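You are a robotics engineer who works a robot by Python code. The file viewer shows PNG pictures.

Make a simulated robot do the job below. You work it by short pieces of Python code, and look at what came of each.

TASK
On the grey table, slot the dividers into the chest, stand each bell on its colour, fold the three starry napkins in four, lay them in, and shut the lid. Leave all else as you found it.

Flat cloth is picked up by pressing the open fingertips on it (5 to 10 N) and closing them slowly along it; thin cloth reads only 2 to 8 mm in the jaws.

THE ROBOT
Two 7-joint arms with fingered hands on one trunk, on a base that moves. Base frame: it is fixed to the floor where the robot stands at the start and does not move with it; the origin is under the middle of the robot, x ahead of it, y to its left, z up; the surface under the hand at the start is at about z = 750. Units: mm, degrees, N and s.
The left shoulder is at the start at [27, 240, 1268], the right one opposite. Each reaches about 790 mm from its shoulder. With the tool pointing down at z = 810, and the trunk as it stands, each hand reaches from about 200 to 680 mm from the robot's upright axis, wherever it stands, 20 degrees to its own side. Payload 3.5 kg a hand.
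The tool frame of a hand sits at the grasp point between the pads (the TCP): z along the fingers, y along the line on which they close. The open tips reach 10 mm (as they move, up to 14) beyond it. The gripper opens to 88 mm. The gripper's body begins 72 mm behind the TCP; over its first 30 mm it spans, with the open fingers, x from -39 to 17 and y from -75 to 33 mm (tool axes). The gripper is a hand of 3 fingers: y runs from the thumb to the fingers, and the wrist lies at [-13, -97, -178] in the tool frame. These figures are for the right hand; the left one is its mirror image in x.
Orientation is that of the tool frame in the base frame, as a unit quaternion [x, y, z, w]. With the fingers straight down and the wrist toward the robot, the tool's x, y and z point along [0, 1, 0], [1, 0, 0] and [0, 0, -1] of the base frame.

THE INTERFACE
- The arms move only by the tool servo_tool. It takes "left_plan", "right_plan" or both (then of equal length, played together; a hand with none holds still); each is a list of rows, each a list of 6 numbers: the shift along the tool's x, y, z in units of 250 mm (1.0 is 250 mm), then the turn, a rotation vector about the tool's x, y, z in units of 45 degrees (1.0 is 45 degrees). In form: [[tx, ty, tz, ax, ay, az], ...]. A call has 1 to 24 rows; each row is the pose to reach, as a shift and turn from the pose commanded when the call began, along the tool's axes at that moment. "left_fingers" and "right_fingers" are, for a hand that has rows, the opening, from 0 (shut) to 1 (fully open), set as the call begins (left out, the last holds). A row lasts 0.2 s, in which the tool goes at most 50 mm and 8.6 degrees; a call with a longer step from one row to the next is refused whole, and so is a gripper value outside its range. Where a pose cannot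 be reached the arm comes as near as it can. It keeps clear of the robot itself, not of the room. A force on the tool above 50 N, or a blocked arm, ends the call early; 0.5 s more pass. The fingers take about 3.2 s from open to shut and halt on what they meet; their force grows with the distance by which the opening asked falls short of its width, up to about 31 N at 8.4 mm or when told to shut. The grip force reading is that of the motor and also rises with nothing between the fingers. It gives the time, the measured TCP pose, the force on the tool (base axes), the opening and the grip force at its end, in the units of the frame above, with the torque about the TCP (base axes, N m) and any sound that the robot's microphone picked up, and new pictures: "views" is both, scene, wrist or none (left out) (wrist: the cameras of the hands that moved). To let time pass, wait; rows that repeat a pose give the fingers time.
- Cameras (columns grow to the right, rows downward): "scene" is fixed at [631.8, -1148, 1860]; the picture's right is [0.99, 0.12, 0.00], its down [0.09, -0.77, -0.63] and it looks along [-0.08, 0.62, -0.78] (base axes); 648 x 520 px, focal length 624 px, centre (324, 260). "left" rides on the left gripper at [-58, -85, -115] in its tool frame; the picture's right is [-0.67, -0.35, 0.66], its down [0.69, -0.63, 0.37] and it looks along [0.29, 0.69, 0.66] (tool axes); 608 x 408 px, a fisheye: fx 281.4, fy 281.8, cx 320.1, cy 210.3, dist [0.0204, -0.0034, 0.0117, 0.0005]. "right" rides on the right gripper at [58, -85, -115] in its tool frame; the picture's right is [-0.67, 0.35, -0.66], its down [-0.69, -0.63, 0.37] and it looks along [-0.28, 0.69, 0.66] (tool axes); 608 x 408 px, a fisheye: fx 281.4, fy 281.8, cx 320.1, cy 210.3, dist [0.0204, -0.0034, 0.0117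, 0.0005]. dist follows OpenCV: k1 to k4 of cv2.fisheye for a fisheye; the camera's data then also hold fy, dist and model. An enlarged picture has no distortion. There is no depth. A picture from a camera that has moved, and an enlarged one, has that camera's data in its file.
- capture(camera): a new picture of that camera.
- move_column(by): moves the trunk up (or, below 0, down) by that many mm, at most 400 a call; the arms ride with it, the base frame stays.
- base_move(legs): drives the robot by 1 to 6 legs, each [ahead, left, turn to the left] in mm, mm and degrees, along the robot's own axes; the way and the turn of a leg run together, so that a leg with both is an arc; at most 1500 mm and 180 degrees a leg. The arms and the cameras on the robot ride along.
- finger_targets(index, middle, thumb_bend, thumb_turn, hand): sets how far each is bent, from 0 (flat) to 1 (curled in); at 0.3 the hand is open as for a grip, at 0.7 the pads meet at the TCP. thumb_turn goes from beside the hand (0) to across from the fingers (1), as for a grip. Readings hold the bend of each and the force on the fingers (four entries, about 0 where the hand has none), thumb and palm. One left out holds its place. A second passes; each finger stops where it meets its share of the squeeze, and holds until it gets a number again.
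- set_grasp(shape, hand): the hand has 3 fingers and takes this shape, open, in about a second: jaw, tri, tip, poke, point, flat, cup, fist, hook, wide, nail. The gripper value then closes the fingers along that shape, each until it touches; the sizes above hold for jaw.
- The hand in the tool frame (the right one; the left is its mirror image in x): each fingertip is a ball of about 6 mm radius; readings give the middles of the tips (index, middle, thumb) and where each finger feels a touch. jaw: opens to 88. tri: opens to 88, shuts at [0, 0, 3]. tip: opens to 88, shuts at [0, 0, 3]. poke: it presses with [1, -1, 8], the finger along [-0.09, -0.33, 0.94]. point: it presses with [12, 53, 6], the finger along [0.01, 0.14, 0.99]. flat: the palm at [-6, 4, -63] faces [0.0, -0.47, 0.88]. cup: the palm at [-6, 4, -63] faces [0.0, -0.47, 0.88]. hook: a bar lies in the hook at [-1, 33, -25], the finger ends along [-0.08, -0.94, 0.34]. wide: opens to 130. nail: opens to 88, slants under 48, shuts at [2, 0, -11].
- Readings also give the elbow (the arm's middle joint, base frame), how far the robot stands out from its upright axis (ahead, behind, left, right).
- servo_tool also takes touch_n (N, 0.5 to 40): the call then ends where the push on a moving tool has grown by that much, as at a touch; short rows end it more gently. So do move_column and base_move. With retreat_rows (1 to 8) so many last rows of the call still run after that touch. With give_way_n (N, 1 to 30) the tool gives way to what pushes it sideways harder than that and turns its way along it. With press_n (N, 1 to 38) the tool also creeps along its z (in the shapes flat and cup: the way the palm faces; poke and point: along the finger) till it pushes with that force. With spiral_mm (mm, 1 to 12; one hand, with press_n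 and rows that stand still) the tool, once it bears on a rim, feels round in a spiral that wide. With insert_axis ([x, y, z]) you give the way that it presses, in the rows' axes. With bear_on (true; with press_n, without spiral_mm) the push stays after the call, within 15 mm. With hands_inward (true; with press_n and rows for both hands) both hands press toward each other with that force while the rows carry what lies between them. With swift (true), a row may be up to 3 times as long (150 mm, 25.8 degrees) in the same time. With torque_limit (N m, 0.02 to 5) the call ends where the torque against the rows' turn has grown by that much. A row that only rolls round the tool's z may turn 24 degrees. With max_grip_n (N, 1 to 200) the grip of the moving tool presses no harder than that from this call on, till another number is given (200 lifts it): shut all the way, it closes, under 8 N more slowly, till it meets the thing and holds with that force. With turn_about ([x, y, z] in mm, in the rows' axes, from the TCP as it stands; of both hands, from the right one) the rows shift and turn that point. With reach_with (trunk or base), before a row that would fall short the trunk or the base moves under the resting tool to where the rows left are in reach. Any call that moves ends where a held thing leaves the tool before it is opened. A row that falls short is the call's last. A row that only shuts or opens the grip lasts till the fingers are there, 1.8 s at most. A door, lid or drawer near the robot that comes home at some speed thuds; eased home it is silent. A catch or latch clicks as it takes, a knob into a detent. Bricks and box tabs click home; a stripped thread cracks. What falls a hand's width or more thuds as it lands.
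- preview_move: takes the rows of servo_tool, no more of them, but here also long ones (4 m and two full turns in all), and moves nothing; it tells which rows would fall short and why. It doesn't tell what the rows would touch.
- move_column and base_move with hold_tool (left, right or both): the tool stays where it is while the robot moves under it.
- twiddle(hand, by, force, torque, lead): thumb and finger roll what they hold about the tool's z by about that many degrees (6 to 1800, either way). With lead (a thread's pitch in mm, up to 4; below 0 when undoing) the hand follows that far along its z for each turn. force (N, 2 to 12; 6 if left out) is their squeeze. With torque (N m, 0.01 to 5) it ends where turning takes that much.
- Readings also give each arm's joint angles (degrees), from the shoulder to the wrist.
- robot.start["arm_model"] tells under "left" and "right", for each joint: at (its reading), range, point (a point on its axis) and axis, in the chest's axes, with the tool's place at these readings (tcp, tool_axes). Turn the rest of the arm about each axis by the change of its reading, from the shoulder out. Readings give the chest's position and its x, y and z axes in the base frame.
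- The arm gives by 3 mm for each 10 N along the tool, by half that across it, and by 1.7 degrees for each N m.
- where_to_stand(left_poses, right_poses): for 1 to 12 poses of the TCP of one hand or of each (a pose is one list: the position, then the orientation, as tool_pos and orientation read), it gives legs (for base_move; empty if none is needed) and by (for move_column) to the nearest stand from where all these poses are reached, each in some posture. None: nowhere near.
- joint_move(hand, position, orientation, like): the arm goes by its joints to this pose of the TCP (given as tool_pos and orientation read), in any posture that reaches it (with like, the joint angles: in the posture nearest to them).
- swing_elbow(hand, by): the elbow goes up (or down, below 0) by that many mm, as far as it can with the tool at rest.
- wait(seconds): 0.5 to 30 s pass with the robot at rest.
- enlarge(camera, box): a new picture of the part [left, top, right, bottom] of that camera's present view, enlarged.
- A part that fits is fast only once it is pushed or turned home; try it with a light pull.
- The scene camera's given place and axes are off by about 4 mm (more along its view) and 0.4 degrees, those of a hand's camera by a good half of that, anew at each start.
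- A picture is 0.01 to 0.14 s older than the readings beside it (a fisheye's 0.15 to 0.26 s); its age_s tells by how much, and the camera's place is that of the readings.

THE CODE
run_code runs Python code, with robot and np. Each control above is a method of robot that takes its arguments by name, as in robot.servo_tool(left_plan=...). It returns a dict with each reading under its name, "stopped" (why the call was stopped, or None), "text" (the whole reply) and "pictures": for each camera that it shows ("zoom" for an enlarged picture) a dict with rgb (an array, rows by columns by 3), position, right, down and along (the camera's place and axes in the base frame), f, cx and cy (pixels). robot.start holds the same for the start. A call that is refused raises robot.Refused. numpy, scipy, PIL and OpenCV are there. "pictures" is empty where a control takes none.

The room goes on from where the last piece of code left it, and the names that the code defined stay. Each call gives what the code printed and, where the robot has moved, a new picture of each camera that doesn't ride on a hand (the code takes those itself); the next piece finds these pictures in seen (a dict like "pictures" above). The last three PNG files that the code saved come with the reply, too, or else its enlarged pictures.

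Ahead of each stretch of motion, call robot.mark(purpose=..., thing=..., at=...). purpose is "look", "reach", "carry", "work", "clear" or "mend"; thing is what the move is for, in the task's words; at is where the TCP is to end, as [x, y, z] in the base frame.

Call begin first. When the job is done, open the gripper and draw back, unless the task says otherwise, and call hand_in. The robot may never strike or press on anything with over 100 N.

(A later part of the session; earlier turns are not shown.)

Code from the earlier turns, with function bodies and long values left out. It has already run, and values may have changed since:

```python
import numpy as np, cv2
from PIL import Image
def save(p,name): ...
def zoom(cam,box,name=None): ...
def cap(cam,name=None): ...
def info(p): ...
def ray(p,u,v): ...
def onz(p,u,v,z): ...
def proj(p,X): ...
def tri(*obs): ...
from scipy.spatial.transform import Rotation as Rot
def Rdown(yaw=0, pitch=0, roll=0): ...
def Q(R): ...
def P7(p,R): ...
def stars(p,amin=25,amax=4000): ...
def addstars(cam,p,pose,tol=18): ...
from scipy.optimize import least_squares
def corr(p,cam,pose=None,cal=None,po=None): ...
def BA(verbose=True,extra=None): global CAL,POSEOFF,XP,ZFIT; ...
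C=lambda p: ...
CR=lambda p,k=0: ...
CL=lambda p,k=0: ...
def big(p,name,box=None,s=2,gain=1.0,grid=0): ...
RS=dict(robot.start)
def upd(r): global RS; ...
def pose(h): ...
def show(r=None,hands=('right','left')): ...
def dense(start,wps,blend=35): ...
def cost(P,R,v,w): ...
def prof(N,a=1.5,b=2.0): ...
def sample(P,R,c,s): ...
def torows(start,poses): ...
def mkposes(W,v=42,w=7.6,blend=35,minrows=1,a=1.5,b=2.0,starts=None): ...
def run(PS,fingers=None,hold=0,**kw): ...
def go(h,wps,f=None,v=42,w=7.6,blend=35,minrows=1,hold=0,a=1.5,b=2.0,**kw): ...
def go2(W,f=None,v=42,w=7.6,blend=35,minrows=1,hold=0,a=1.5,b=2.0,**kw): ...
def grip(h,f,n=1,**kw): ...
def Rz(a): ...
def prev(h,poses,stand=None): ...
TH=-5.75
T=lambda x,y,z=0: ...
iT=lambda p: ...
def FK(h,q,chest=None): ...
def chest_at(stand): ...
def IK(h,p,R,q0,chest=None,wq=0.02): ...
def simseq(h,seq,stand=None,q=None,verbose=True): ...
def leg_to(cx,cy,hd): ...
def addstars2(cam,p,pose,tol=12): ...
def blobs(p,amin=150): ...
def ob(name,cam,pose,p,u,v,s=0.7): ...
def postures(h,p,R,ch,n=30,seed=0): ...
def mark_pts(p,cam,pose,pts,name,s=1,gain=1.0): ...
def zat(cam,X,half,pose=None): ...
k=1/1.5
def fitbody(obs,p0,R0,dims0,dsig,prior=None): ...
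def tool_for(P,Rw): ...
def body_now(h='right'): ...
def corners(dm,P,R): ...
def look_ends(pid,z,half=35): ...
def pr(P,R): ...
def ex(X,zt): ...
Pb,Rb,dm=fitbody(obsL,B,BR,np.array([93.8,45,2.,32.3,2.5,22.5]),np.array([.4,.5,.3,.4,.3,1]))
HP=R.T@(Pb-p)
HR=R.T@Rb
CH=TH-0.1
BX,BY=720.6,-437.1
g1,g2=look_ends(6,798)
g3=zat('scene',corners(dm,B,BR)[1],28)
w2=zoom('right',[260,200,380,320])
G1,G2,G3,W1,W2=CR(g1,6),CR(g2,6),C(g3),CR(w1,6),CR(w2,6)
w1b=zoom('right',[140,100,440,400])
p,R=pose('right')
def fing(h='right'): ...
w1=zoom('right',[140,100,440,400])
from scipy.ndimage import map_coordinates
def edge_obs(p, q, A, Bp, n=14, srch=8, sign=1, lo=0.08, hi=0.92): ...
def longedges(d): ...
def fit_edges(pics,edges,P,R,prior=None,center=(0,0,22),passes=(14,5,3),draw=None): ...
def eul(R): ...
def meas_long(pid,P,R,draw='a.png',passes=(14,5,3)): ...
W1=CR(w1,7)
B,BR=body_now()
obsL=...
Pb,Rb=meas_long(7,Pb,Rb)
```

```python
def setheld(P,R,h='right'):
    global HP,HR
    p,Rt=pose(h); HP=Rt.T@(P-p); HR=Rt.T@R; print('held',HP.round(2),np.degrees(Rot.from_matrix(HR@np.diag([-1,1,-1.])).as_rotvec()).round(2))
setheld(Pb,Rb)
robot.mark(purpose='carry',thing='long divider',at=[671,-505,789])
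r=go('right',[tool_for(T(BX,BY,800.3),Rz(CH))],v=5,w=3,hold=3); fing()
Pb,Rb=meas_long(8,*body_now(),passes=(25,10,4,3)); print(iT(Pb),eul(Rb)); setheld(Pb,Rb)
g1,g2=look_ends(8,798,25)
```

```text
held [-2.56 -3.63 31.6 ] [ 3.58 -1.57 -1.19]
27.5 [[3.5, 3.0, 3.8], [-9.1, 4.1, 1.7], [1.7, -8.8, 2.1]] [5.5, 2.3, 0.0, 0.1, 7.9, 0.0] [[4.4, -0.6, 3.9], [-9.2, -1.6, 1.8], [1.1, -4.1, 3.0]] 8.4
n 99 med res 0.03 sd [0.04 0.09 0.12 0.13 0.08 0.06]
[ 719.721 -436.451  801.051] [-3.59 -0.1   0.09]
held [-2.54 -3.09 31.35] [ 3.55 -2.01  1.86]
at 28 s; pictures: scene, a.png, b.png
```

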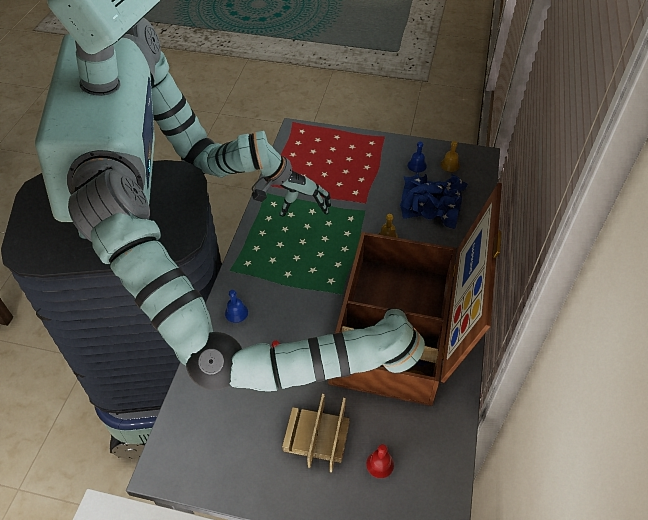

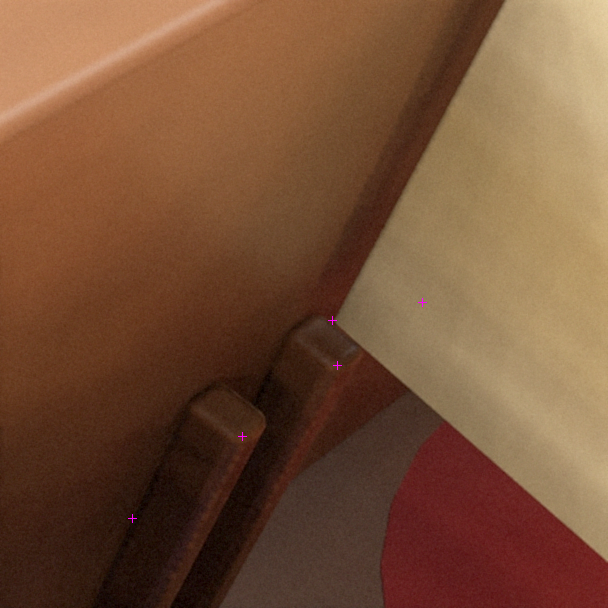

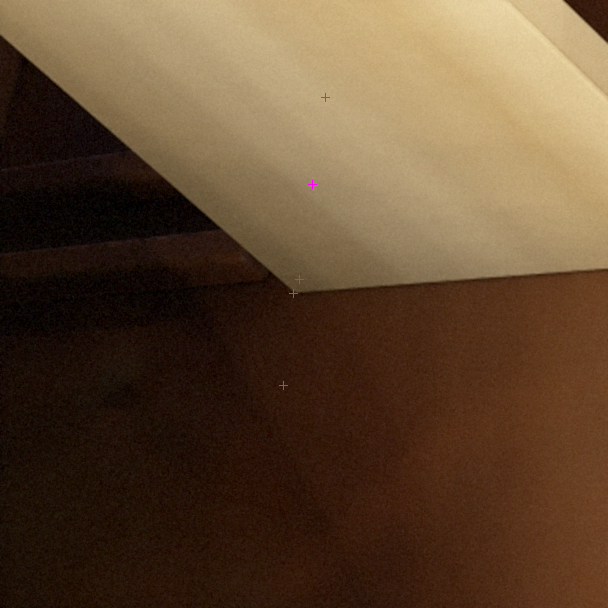

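```python
BX=720.6
r=go('right',[tool_for(T(BX,BY,799.6),Rz(CH))],v=5,w=3,minrows=2,hold=2); fing()
Pb,Rb=meas_long(9,*body_now(),passes=(25,10,4,3)); print(iT(Pb),eul(Rb)); setheld(Pb,Rb)
g1,g2=look_ends(9,798,25)
```

```text
28.6 [[3.5, 3.0, 3.8], [-9.1, 4.4, 2.5], [-1.1, -7.9, 1.3]] [5.1, 2.8, 0.1, 0.0, 7.9, 0.0] [[4.1, 0.3, 3.8], [-10.3, 0.3, 2.3], [-0.7, -4.7, 2.9]] 8.6
n 92 med res 0.33 sd [0.05 0.09 0.14 0.15 0.1  0.08]
[ 721.823 -437.305  799.511] [ 3.03  0.01 -1.4 ]
held [-2.87 -3.57 31.16] [ 5.03 -1.58 -0.95]
at 29 s; pictures: scene, a.png, b.png
```

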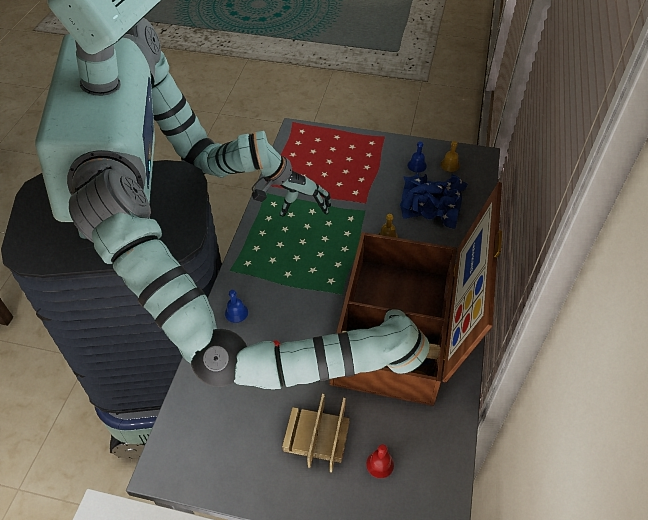

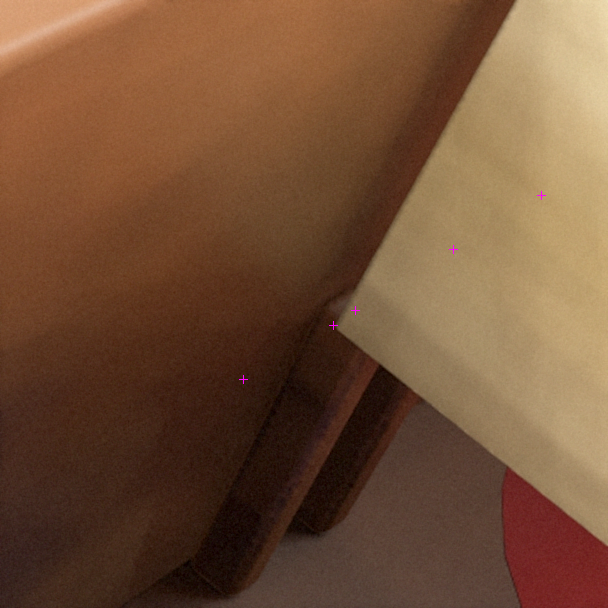

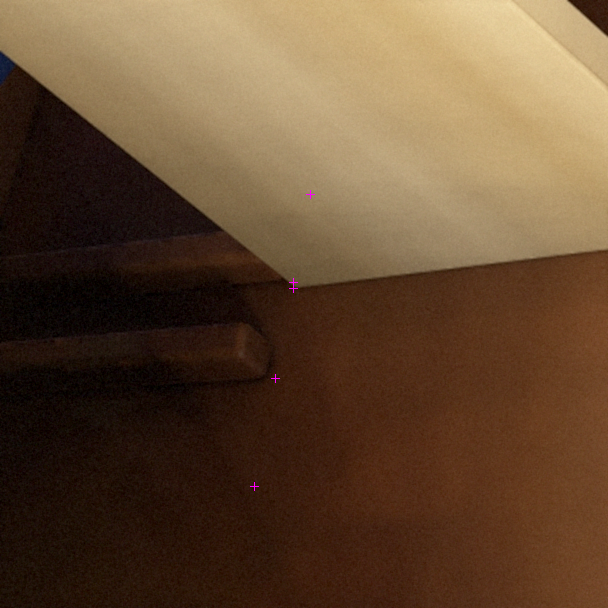

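```python
r=go('right',[tool_for(T(BX+0.2,BY,799.4),Rz(CH+0.1))],v=5,w=2,minrows=2,hold=2); fing(); show(hands=['right'])
Pb,Rb=meas_long(10,*body_now(),passes=(25,10,4,3)); print(iT(Pb),eul(Rb)); setheld(Pb,Rb)
g1,g2=look_ends(10,798,25)
```

```text
29.9 [[3.5, 3.0, 3.8], [-9.1, 4.4, 2.5], [-0.7, -9.0, 1.5]] [4.3, 3.2, 0.0, 0.0, 7.3, 0.1] [[4.2, -1.1, 2.7], [-9.5, -0.3, 2.5], [-1.8, -4.3, 3.3]] 8.2
t 29.9 stopped: None base [68.2, -275.6, 13.7] chest [87.0, -273.0, 1132.6]
right [ 671.2 -506.4  830.8] yaw 83.5 z [-0.019  0.087 -0.996] F [-0.2, 0.2, -0.6] M [0.23, -0.09, 0.04] w 0.0 gf 8.2 elbow [391.0, -676.0, 997.0] q [38.5, 56.4, -15.4, 70.0, 126.3, -94.8, -40.4]
n 100 med res 0.34 sd [0.04 0.1  0.15 0.15 0.1  0.08]
[ 720.959 -437.369  799.172] [ 2.65 -0.57 -0.23]
held [-3.32 -3.4  31.37] [ 5.1  -2.09 -3.25]
at 30 s; pictures: scene, a.png, b.png
```

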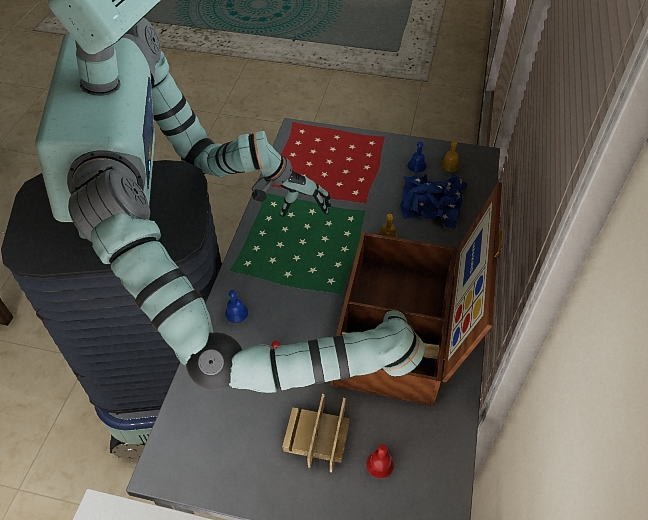

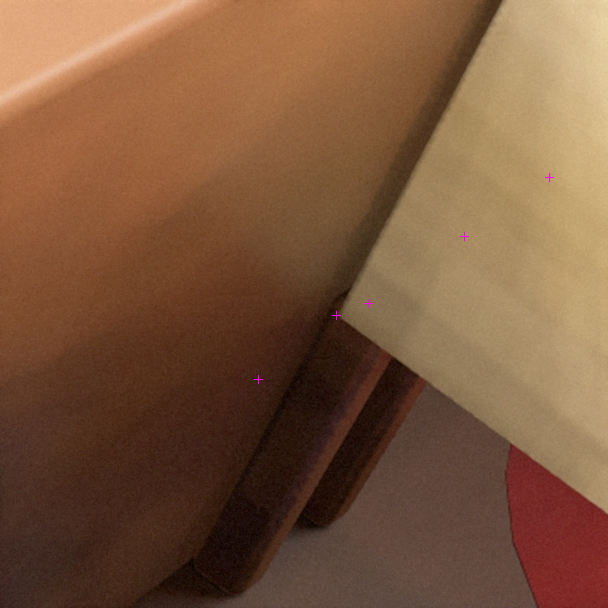

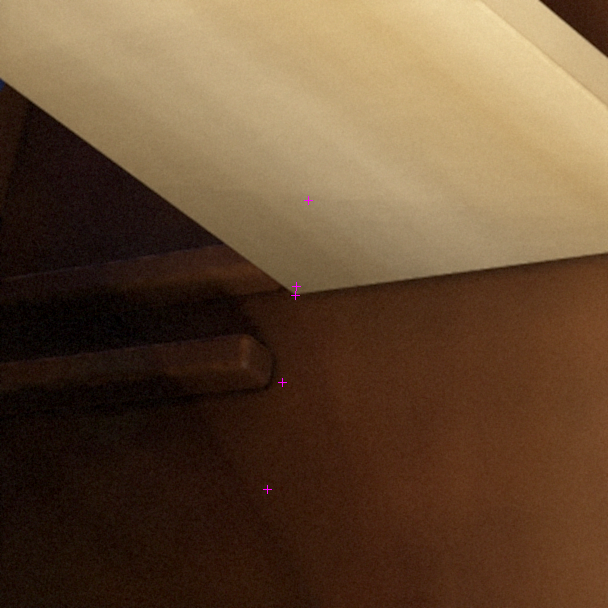

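```python
p,R=pose('right')
r=go('right',[(p+[0,0,1.8]+T(-0.2,0.2),Rz(-0.5)@R)],v=5,w=2,minrows=1,hold=2); fing(); show(hands=['right'])
Pb,Rb=meas_long(11,*body_now(),passes=(25,10,4,3)); print(iT(Pb),eul(Rb)); setheld(Pb,Rb)
def ends(P,R): print('front',iT(P+R@[-92,0,0]).round(1),'back',iT(P+R@[92,0,0]).round(1))
ends(Pb,Rb)
g1,g2=look_ends(11,798,25)
```

```text
30.8 [[5.3, 3.2, 2.4], [-9.1, 4.4, 2.5], [-1.3, -7.8, 1.4]] [4.8, 3.4, 0.0, 0.0, 8.2, 0.0] [[4.9, -1.9, 2.7], [-8.6, 0.4, 2.3], [0.7, -4.1, 2.9]] 8.3
t 30.8 stopped: None base [68.1, -275.6, 13.7] chest [87.2, -272.9, 1132.6]
right [ 671.6 -505.8  832.3] yaw 83.0 z [-0.019  0.087 -0.996] F [-0.8, -1.1, -1.2] M [0.39, -0.25, -0.24] w 0.6 gf 8.3 elbow [391.0, -676.0, 998.0] q [38.5, 56.5, -15.4, 70.3, 126.2, -94.6, -39.9]
n 101 med res 0.35 sd [0.04 0.1  0.15 0.13 0.1  0.08]
[ 720.435 -436.465  800.714] [2.83 0.6  1.  ]
held [-2.47 -3.13 31.38] [ 3.92 -0.87 -3.84]
front [ 628.5 -440.8  801.7] back [ 812.3 -432.1  799.8]
at 31 s; pictures: scene, a.png, b.png
```

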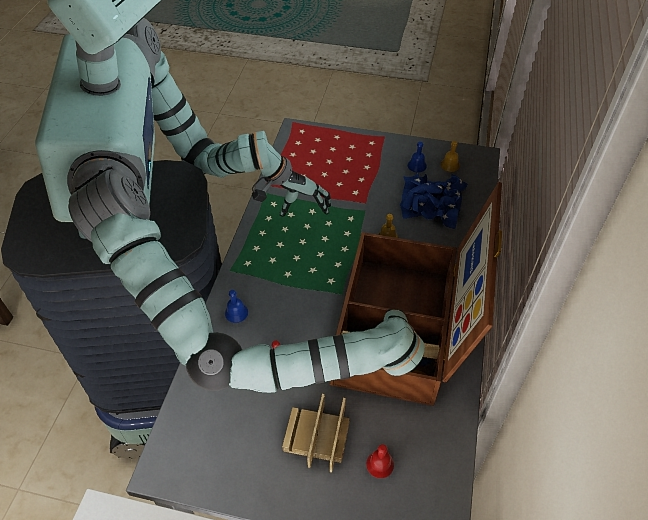

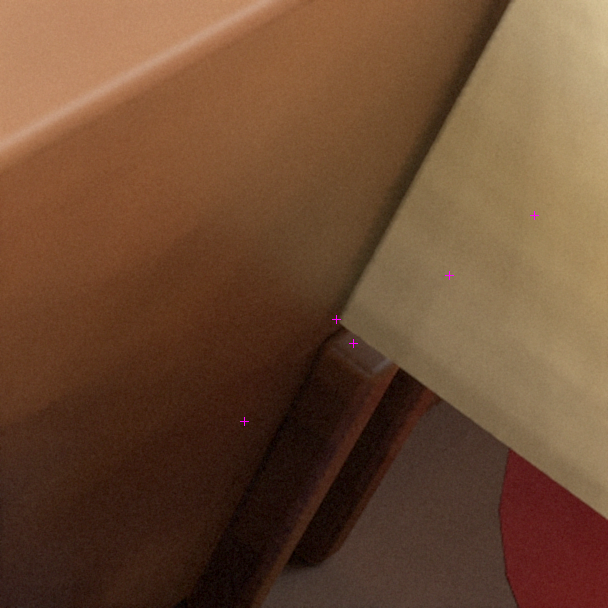

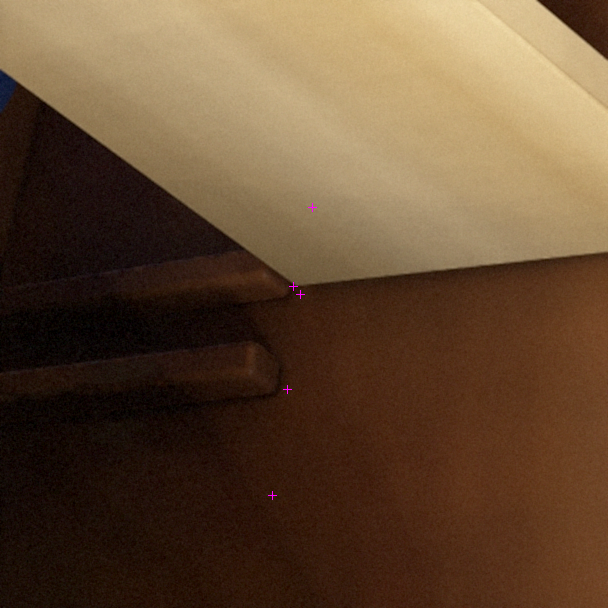

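```python
Ry=lambda a:Rot.from_euler('y',a,degrees=True).as_matrix()
Rx=lambda a:Rot.from_euler('x',a,degrees=True).as_matrix()
r=run({'right':[tool_for(T(BX-0.2,BY,801),Rz(CH)@Ry(1.1))]*2+[tool_for(T(BX-0.2,BY,797.6),Rz(CH)@Ry(1.1))]*3}); fing(); show(hands=['right'])
Pb,Rb=meas_long(12,*body_now(),passes=(25,10,4,3)); print(iT(Pb),eul(Rb)); setheld(Pb,Rb); ends(Pb,Rb)
g1,g2=look_ends(12,798,25)
```

```text
31.9 [[4.0, 3.3, 4.0], [-8.4, 4.0, 1.8], [-0.1, -8.9, 1.9]] [4.1, 3.0, 0.0, 0.0, 7.2, 0.0] [[3.5, 0.1, 4.4], [-9.4, -0.1, 2.8], [0.2, -4.1, 2.8]] 7.6
t 31.9 stopped: None base [68.2, -275.6, 13.7] chest [87.0, -272.9, 1132.6]
right [ 671.8 -506.3  829.4] yaw 79.9 z [-0.032  0.073 -0.997] F [-0.7, -0.8, -0.9] M [0.19, -0.26, 0.08] w 0.0 gf 7.6 elbow [389.0, -678.0, 997.0] q [37.9, 56.8, -15.8, 71.4, 124.2, -92.3, -37.1]
n 100 med res 0.02 sd [0.04 0.09 0.13 0.13 0.08 0.07]
[ 720.883 -437.321  798.119] [-3.87  0.04  1.16]
held [-3.17 -2.82 31.05] [ 2.65 -2.47 -0.29]
front [ 629.1 -430.9  798.2] back [ 812.7 -443.7  798.1]
at 32 s; pictures: scene, a.png, b.png
```

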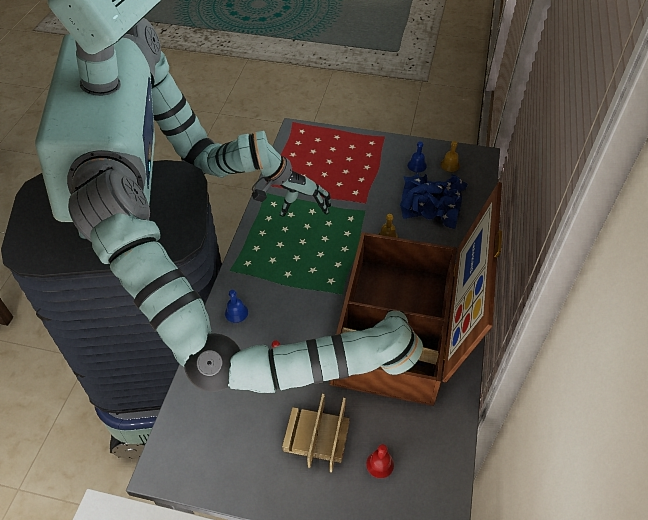

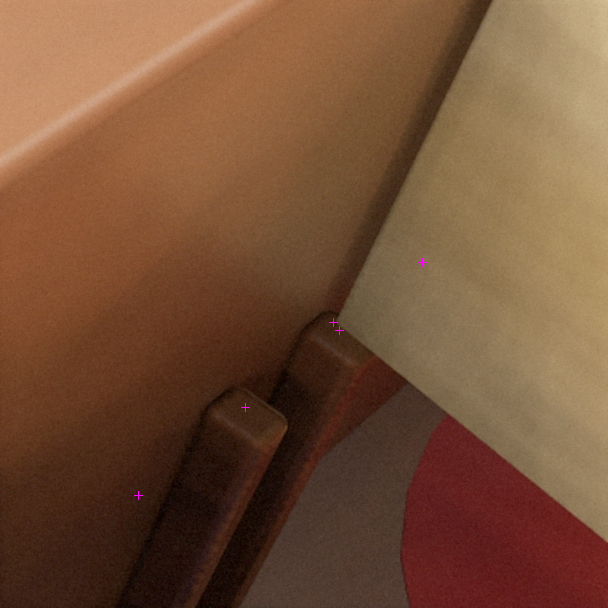

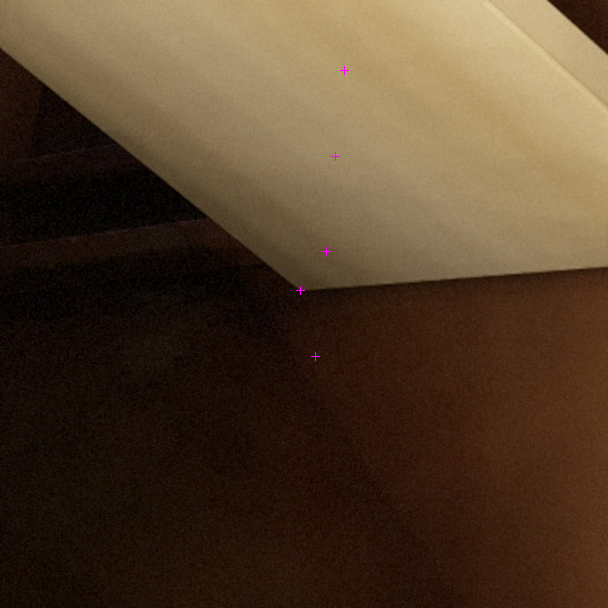

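```python
p,R=pose('right'); c0=Pb.copy()
PS=[]
for a_,dz in [(1,0),(2,-.3),(2.8,-.8),(3.5,-1.3),(4.1,-1.7),(4.7,-2),(5.3,-2.2),(5.9,-2.4),(6.5,-2.6),(6.5,-2.6),(6.5,-2.6)]:
    PS.append((c0+Rz(a_)@(p-c0)+[0,0,dz]+T(-0.2,0.2),Rz(a_)@R))
robot.mark(purpose='work',thing='long divider',at=[671,-506,789])
r=run({'right':PS}); fing(); show(hands=['right'])
P0,R0=body_now()
Pb,Rb=meas_long(13,P0,Rz(-2.6)@R0,passes=(25,10,4,3)); print(iT(Pb),eul(Rb)); setheld(Pb,Rb); ends(Pb,Rb)
g1,g2=look_ends(13,798,25)
```

```text
34.3 [[5.1, 3.9, 4.1], [-9.2, 3.4, 2.1], [0.5, -7.3, 2.0]] [6.1, 3.1, 0.0, 0.0, 8.9, 0.0] [[5.1, -0.8, 4.2], [-7.8, -1.5, 0.7], [0.3, -4.0, 2.1]] 7.8
t 34.3 stopped: None base [68.2, -275.6, 13.7] chest [86.3, -272.6, 1132.7]
right [ 671.6 -506.2  828.3] yaw 86.4 z [-0.04   0.073 -0.997] F [-0.2, -0.4, 5.1] M [0.09, -0.18, -0.07] w 1.2 gf 7.8 elbow [400.0, -668.0, 1000.0] q [40.9, 55.6, -17.0, 66.6, 128.0, -98.6, -41.8]
n 91 med res 0.02 sd [0.05 0.09 0.12 0.13 0.08 0.07]
[ 720.391 -436.41   797.722] [-2.62  0.01  1.85]
held [-2.8  -2.25 30.4 ] [ 2.09 -2.78  4.86]
front [ 628.5 -432.1  797.7] back [ 812.3 -440.8  797.7]
at 34 s; pictures: scene, a.png, b.png
```

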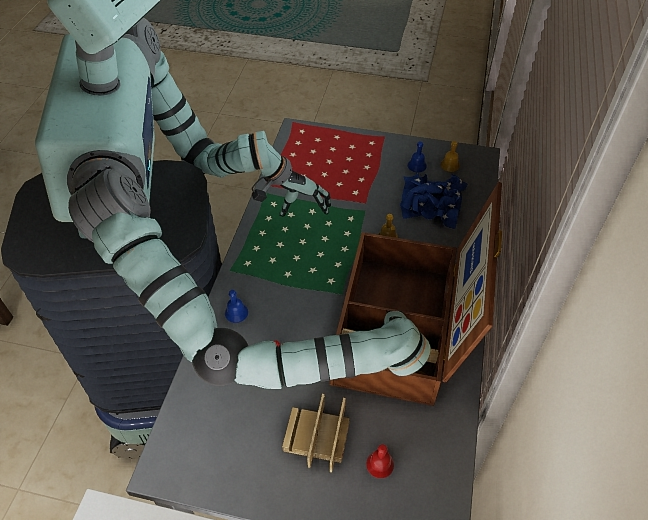

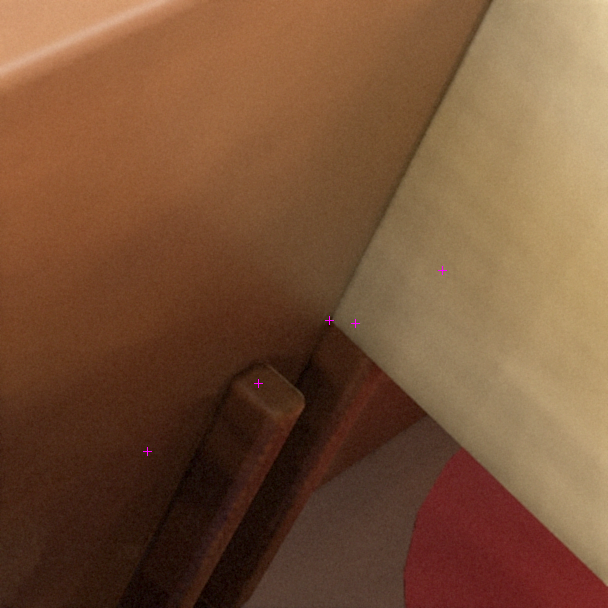

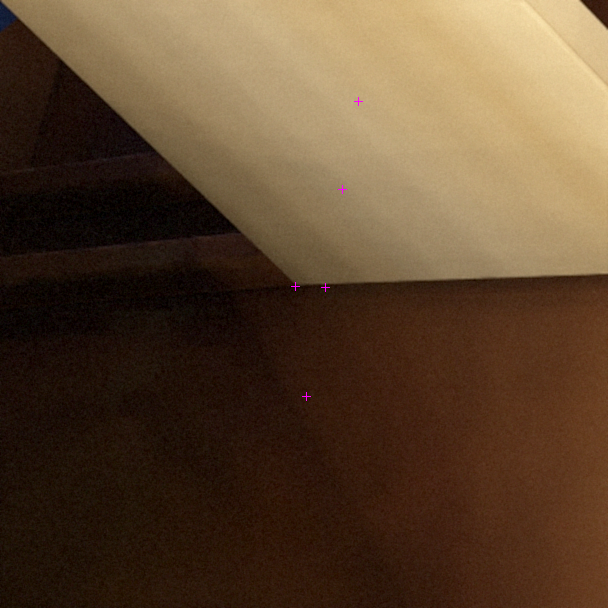

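```python
p,R=pose('right')
PS=[(p+T(0,y_,z_),Rz(a_)@R) for y_,z_,a_ in [(-1,.3,.3),(-2,.4,.6),(-3,.4,1),(-3,.4,1),(-3,.4,1)]]
r=run({'right':PS}); fing(); show(hands=['right'])
P0,R0=body_now()
Pb,Rb=meas_long(14,P0,R0,passes=(25,10,4,3)); print(iT(Pb),eul(Rb)); setheld(Pb,Rb); ends(Pb,Rb)
g1,g2=look_ends(14,798,25)
```

```text
35.4 [[5.1, 3.9, 4.1], [-9.2, 3.4, 2.1], [0.5, -7.3, 2.0]] [6.5, 2.5, 0.0, 0.1, 8.2, 0.0] [[5.9, 0.9, 3.6], [-7.4, -1.6, 1.9], [0.1, -3.8, 2.3]] 8.1
t 35.4 stopped: None base [68.1, -275.6, 13.7] chest [86.6, -272.6, 1132.6]
right [ 671.2 -508.8  828.7] yaw 87.4 z [-0.032  0.075 -0.997] F [-0.9, -1.2, 2.2] M [0.52, 0.03, -0.3] w 0.8 gf 8.1 elbow [400.0, -668.0, 1000.0] q [40.9, 55.7, -16.8, 66.2, 128.7, -99.5, -42.9]
n 92 med res 0.04 sd [0.05 0.09 0.13 0.14 0.08 0.07]
[ 720.271 -437.077  797.803] [-2.74 -0.12  5.43]
held [-2.68 -0.43 30.87] [-1.34 -2.66  5.93]
front [ 628.4 -432.5  797.6] back [ 812.2 -441.6  798. ]
at 35 s; pictures: scene, a.png, b.png
```

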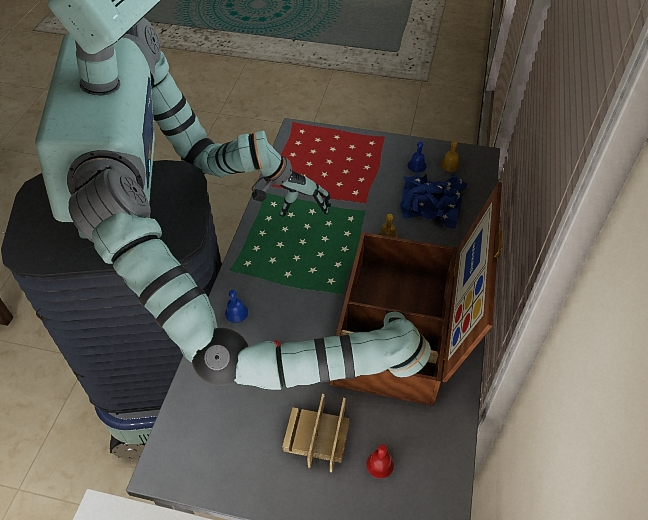

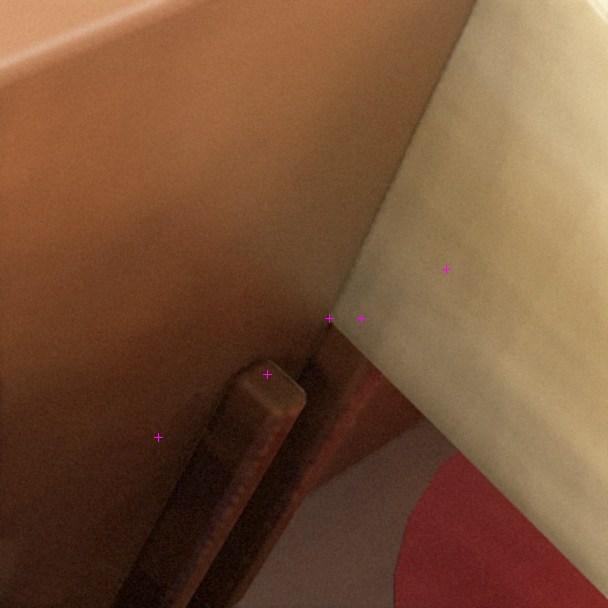

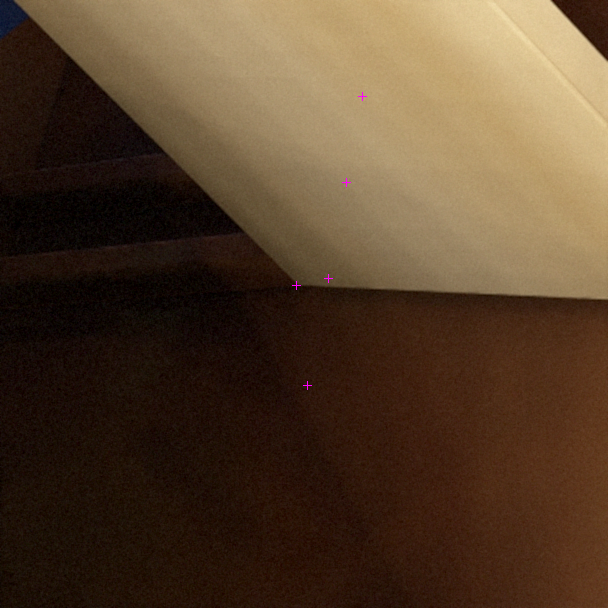

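```python
HP=np.array([-2.7,-3.3,31.0]); HR=Rot.from_rotvec(np.radians([4.2,-2.5,-1.5])).as_matrix()@np.diag([-1,1,-1.])
robot.mark(purpose='mend',thing='long divider',at=[671,-506,830])
r=go('right',[tool_for(T(BX,BY,798.8),Rz(CH))],v=2,w=2.5,minrows=3); fing(); print(RS['right_bend'])
r=upd(robot.finger_targets(thumb_bend=0.76,hand='right')); fing(); print(RS['right_bend']); show(hands=['right'])
P0,R0=body_now()
Pb,Rb=meas_long(15,P0,R0,passes=(25,10,4,3)); print(iT(Pb),eul(Rb)); setheld(Pb,Rb); ends(Pb,Rb)
```

```text
36.5 [[5.1, 3.9, 4.1], [-8.8, 3.9, 2.2], [-0.3, -8.4, 1.6]] [4.8, 3.3, 0.1, 0.0, 7.9, 0.0] [[4.7, 0.5, 3.2], [-8.5, -0.5, 2.4], [0.5, -4.5, 2.0]] 7.7
[0.7, 0.71, 0.68, 1.0]
37.3 [[4.1, 4.0, 3.7], [-8.8, 3.9, 2.2], [-0.3, -8.4, 1.6]] [3.9, 3.0, 0.1, 0.0, 7.2, 0.0] [[5.4, 1.2, 3.8], [-7.9, -0.2, 2.6], [0.0, -4.1, 2.6]] 6.9
[0.69, 0.71, 0.68, 1.0]
t 37.3 stopped: None base [68.1, -275.6, 13.7] chest [86.9, -272.8, 1132.6]
right [ 672.1 -506.6  829.3] yaw 82.6 z [-0.039  0.073 -0.997] F [-1.4, -1.3, 0.4] M [0.31, -0.04, -0.27] w 0.0 gf 6.9 elbow [395.0, -673.0, 999.0] q [39.5, 56.3, -16.5, 69.0, 126.1, -95.4, -38.9]
n 97 med res 0.07 sd [0.04 0.09 0.12 0.13 0.08 0.06]
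[ 720.996 -437.163  797.953] [-2.89 -0.03  0.96]
held [-3.05 -2.5  31.14] [ 2.84 -2.86  1.37]
front [ 629.1 -432.4  797.9] back [ 812.9 -442.   798. ]
at 37 s; pictures: scene, a.png
```

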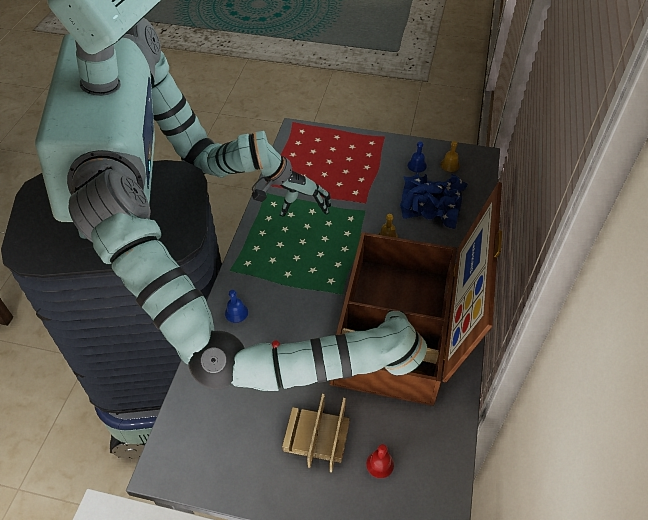

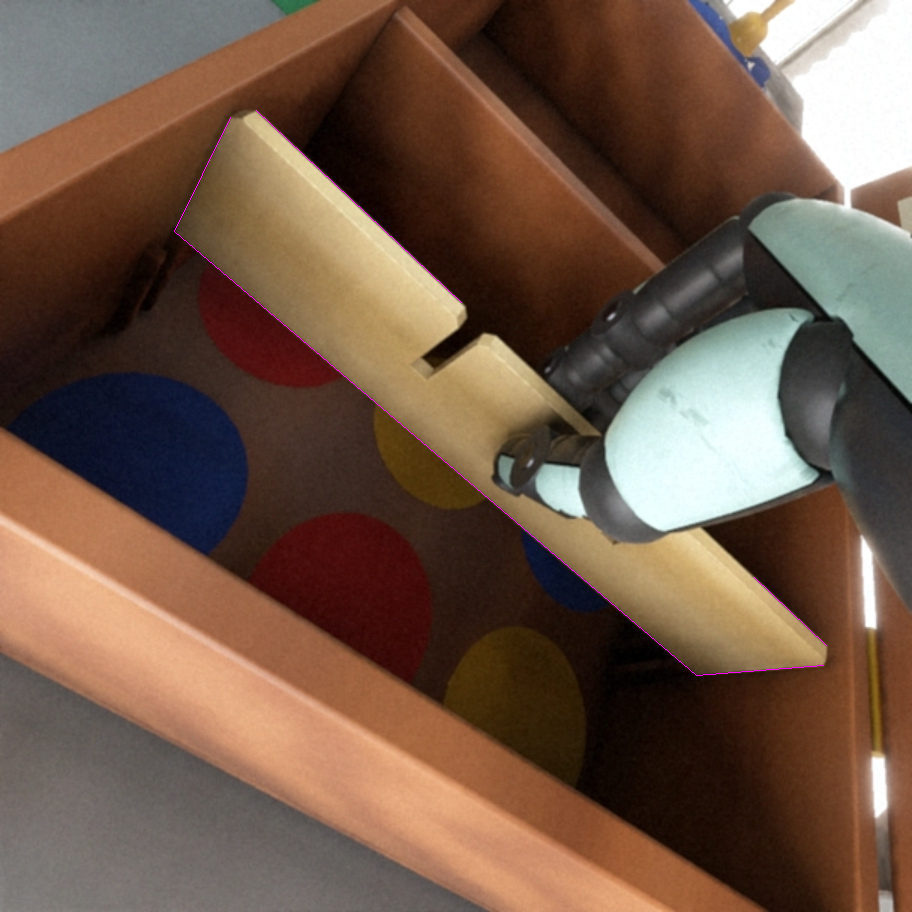

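```python
p,R=pose('right')
r=go('right',[(p+[0,0,2.0]+T(-0.2,0),R)],v=2,hold=2); fing()
for i in range(2):
    Pb,Rb=meas_long(16,*body_now(),passes=(25,10,4,3)); print(iT(Pb),eul(Rb)); setheld(Pb,Rb); ends(Pb,Rb)
    if i==0: r=upd(robot.wait(seconds=0.5)); fing()
```

```text
38.4 [[4.1, 4.0, 3.7], [-8.8, 3.9, 2.2], [-0.3, -8.4, 1.6]] [4.1, 2.8, 0.1, 0.0, 6.8, 0.0] [[5.8, -0.1, 4.4], [-7.7, 0.5, 1.3], [-0.1, -3.9, 3.0]] 6.6
n 97 med res 0.03 sd [0.04 0.09 0.12 0.13 0.08 0.06]
[ 720.308 -436.912  798.806] [-4.03  0.13  0.72]
held [-3.11 -2.59 31.28] [ 3.05 -2.74  2.52]
front [ 628.5 -430.3  799. ] back [ 812.1 -443.5  798.6]
38.9 [[4.1, 4.0, 3.7], [-8.8, 3.9, 2.2], [-0.3, -8.4, 1.6]] [4.3, 2.8, 0.1, 0.1, 6.9, 0.1] [[5.1, 0.2, 3.5], [-8.5, 1.0, 1.6], [0.1, -3.2, 3.1]] 6.2
n 96 med res 0.06 sd [0.04 0.09 0.12 0.13 0.08 0.07]
[ 720.41  -436.885  798.783] [-4.07  0.14  0.76]
held [-3.11 -2.57 31.3 ] [ 3.02 -2.74  2.56]
front [ 628.7 -430.2  799. ] back [ 812.2 -443.6  798.6]
at 39 s; pictures: scene, a.png
```

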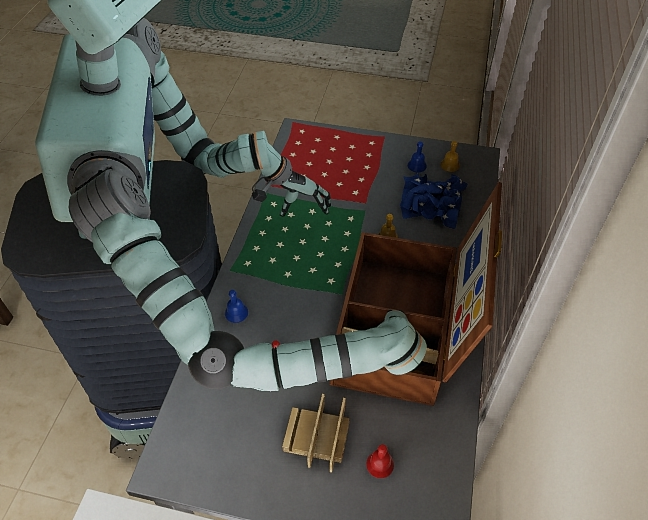

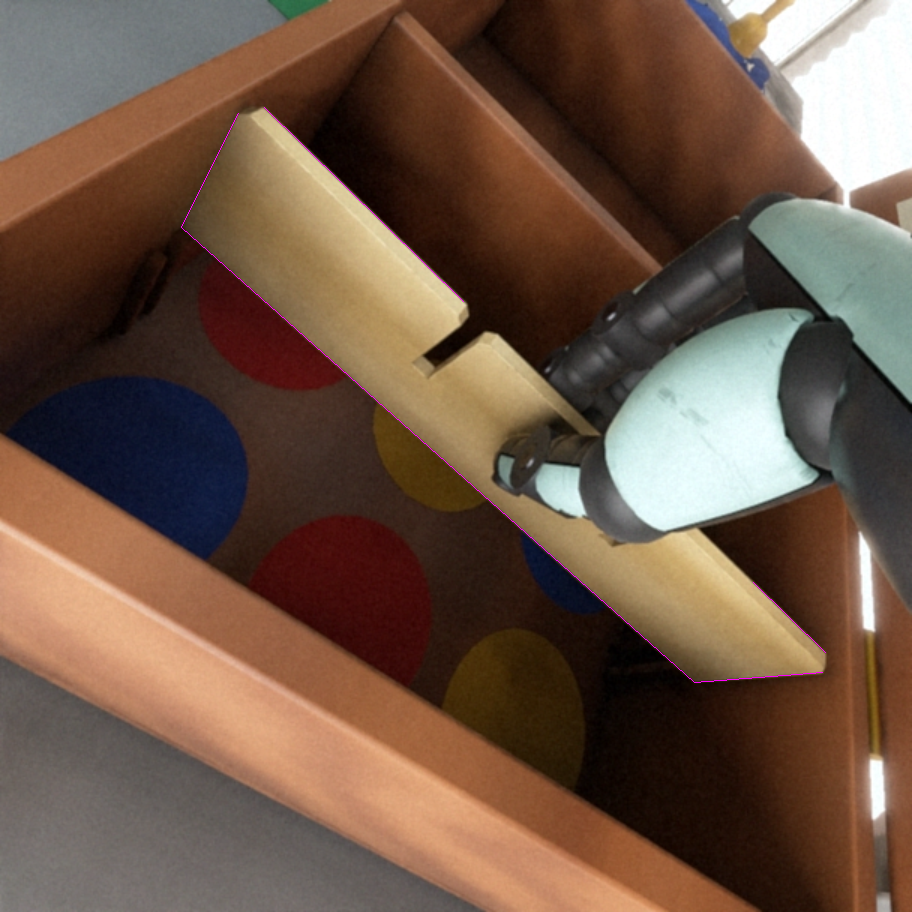

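```python
robot.mark(purpose='carry',thing='long divider',at=[671,-506,789])
r=go('right',[tool_for(T(BX,BY,800),Rz(CH))],v=2,w=2,minrows=3,hold=2); fing()
Pb,Rb=meas_long(17,*body_now(),passes=(25,10,4,3)); print(iT(Pb),eul(Rb)); setheld(Pb,Rb); ends(Pb,Rb)
f_,b_=iT(Pb+Rb@[-92,0,0]),iT(Pb+Rb@[92,0,0])
if abs(f_[1]+436.85)<0.9 and abs(b_[1]+437.3)<0.9:
    r=go('right',[tool_for(T(BX,BY,792),Rz(CH))],v=3,touch_n=5,hold=1); show(hands=['right'])
    Pb,Rb=meas_long(18,*body_now(),passes=(25,10,4,3)); print(iT(Pb),eul(Rb)); ends(Pb,Rb)
g1,g2=look_ends(18,798,25)
```

```text
40.2 [[4.1, 4.0, 3.7], [-8.8, 3.9, 2.2], [-0.3, -8.4, 1.6]] [4.2, 2.8, 0.0, 0.0, 7.0, 0.0] [[4.7, 0.3, 3.9], [-8.2, 0.9, 2.1], [0.7, -4.6, 2.7]] 7.5
n 92 med res 0.02 sd [0.04 0.09 0.12 0.14 0.08 0.07]
[ 721.093 -437.31   800.218] [-0.28  0.04 -0.14]
held [-3.17 -2.61 31.27] [ 3.08 -2.87  2.69]
front [ 629.1 -436.7  800.3] back [ 813.1 -437.9  800.2]
t 41.7 stopped: None base [68.2, -275.6, 13.7] chest [87.1, -272.9, 1132.6]
right [ 671.4 -506.1  823.7] yaw 86.9 z [-0.041  0.057 -0.998] F [-0.8, -1.0, 0.8] M [0.12, -0.3, 0.0] w 0.0 gf 6.6 elbow [401.0, -666.0, 999.0] q [41.1, 55.3, -17.6, 66.5, 127.3, -98.8, -42.0]
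n 90 med res 0.33 sd [0.05 0.09 0.12 0.14 0.09 0.07]
[ 720.548 -436.981  792.329] [ 0.23 -0.15  0.3 ]
front [ 628.5 -437.2  792.1] back [ 812.5 -436.8  792.6]
at 42 s; pictures: scene, a.png, b.png
```

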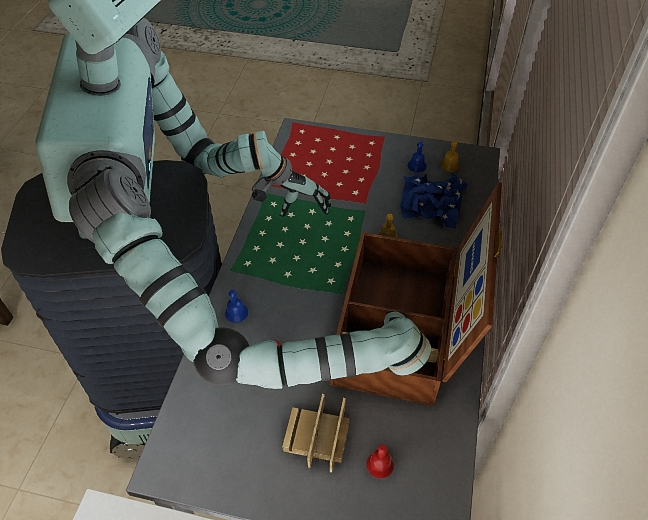

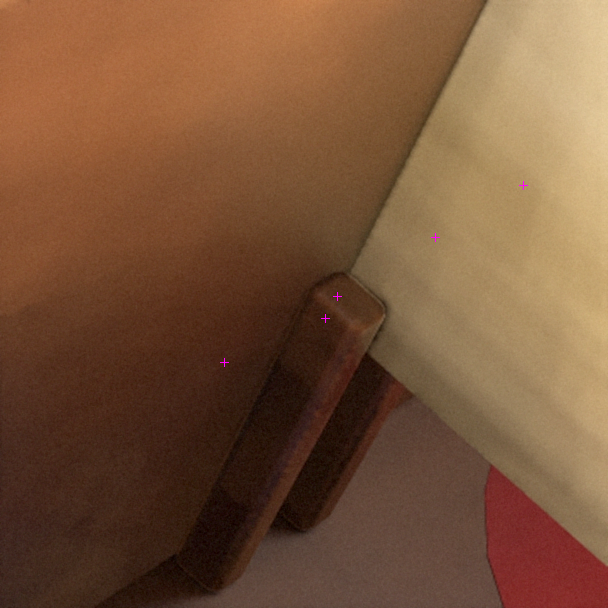

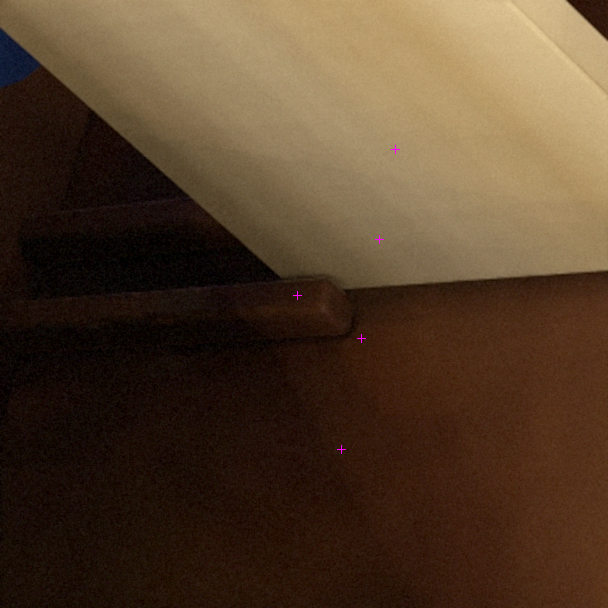

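```python
r=go('right',[tool_for(T(BX,BY,755.5),Rz(CH))],v=5,touch_n=6); show(hands=['right']); fing()
Pb,Rb=meas_long(19,*body_now(),passes=(15,8,4,3)); print(iT(Pb),eul(Rb)); ends(Pb,Rb)
b=zoom('scene',[265,365,405,485]); big(b,'b.png',s=1.5); rackS2=b
```

```text
t 44.1 stopped: None base [68.2, -275.6, 13.7] chest [86.5, -272.7, 1132.7]
right [ 671.7 -505.8  788.6] yaw 87.0 z [-0.048  0.059 -0.997] F [-0.4, -1.2, 5.6] M [-0.05, 0.0, -0.15] w 0.0 gf 7.8 elbow [402.0, -653.0, 985.0] q [40.9, 51.7, -17.8, 60.9, 124.6, -97.3, -47.2]
44.1 [[4.1, 4.0, 3.7], [-8.8, 3.9, 2.2], [-0.3, -8.4, 1.6]] [4.3, 3.0, 0.0, 0.1, 7.9, 0.0] [[5.9, 0.7, 5.0], [-7.9, 0.8, 2.5], [-0.3, -4.7, 2.6]] 7.8
n 41 med res 0.1 sd [2.74 6.27 4.07 3.27 3.14 2.73]
[ 720.402 -432.695  758.873] [0.49 0.73 6.09]
front [ 628.4 -433.3  760. ] back [ 812.4 -432.1  757.7]
at 44 s; pictures: scene, a.png, b.png
```

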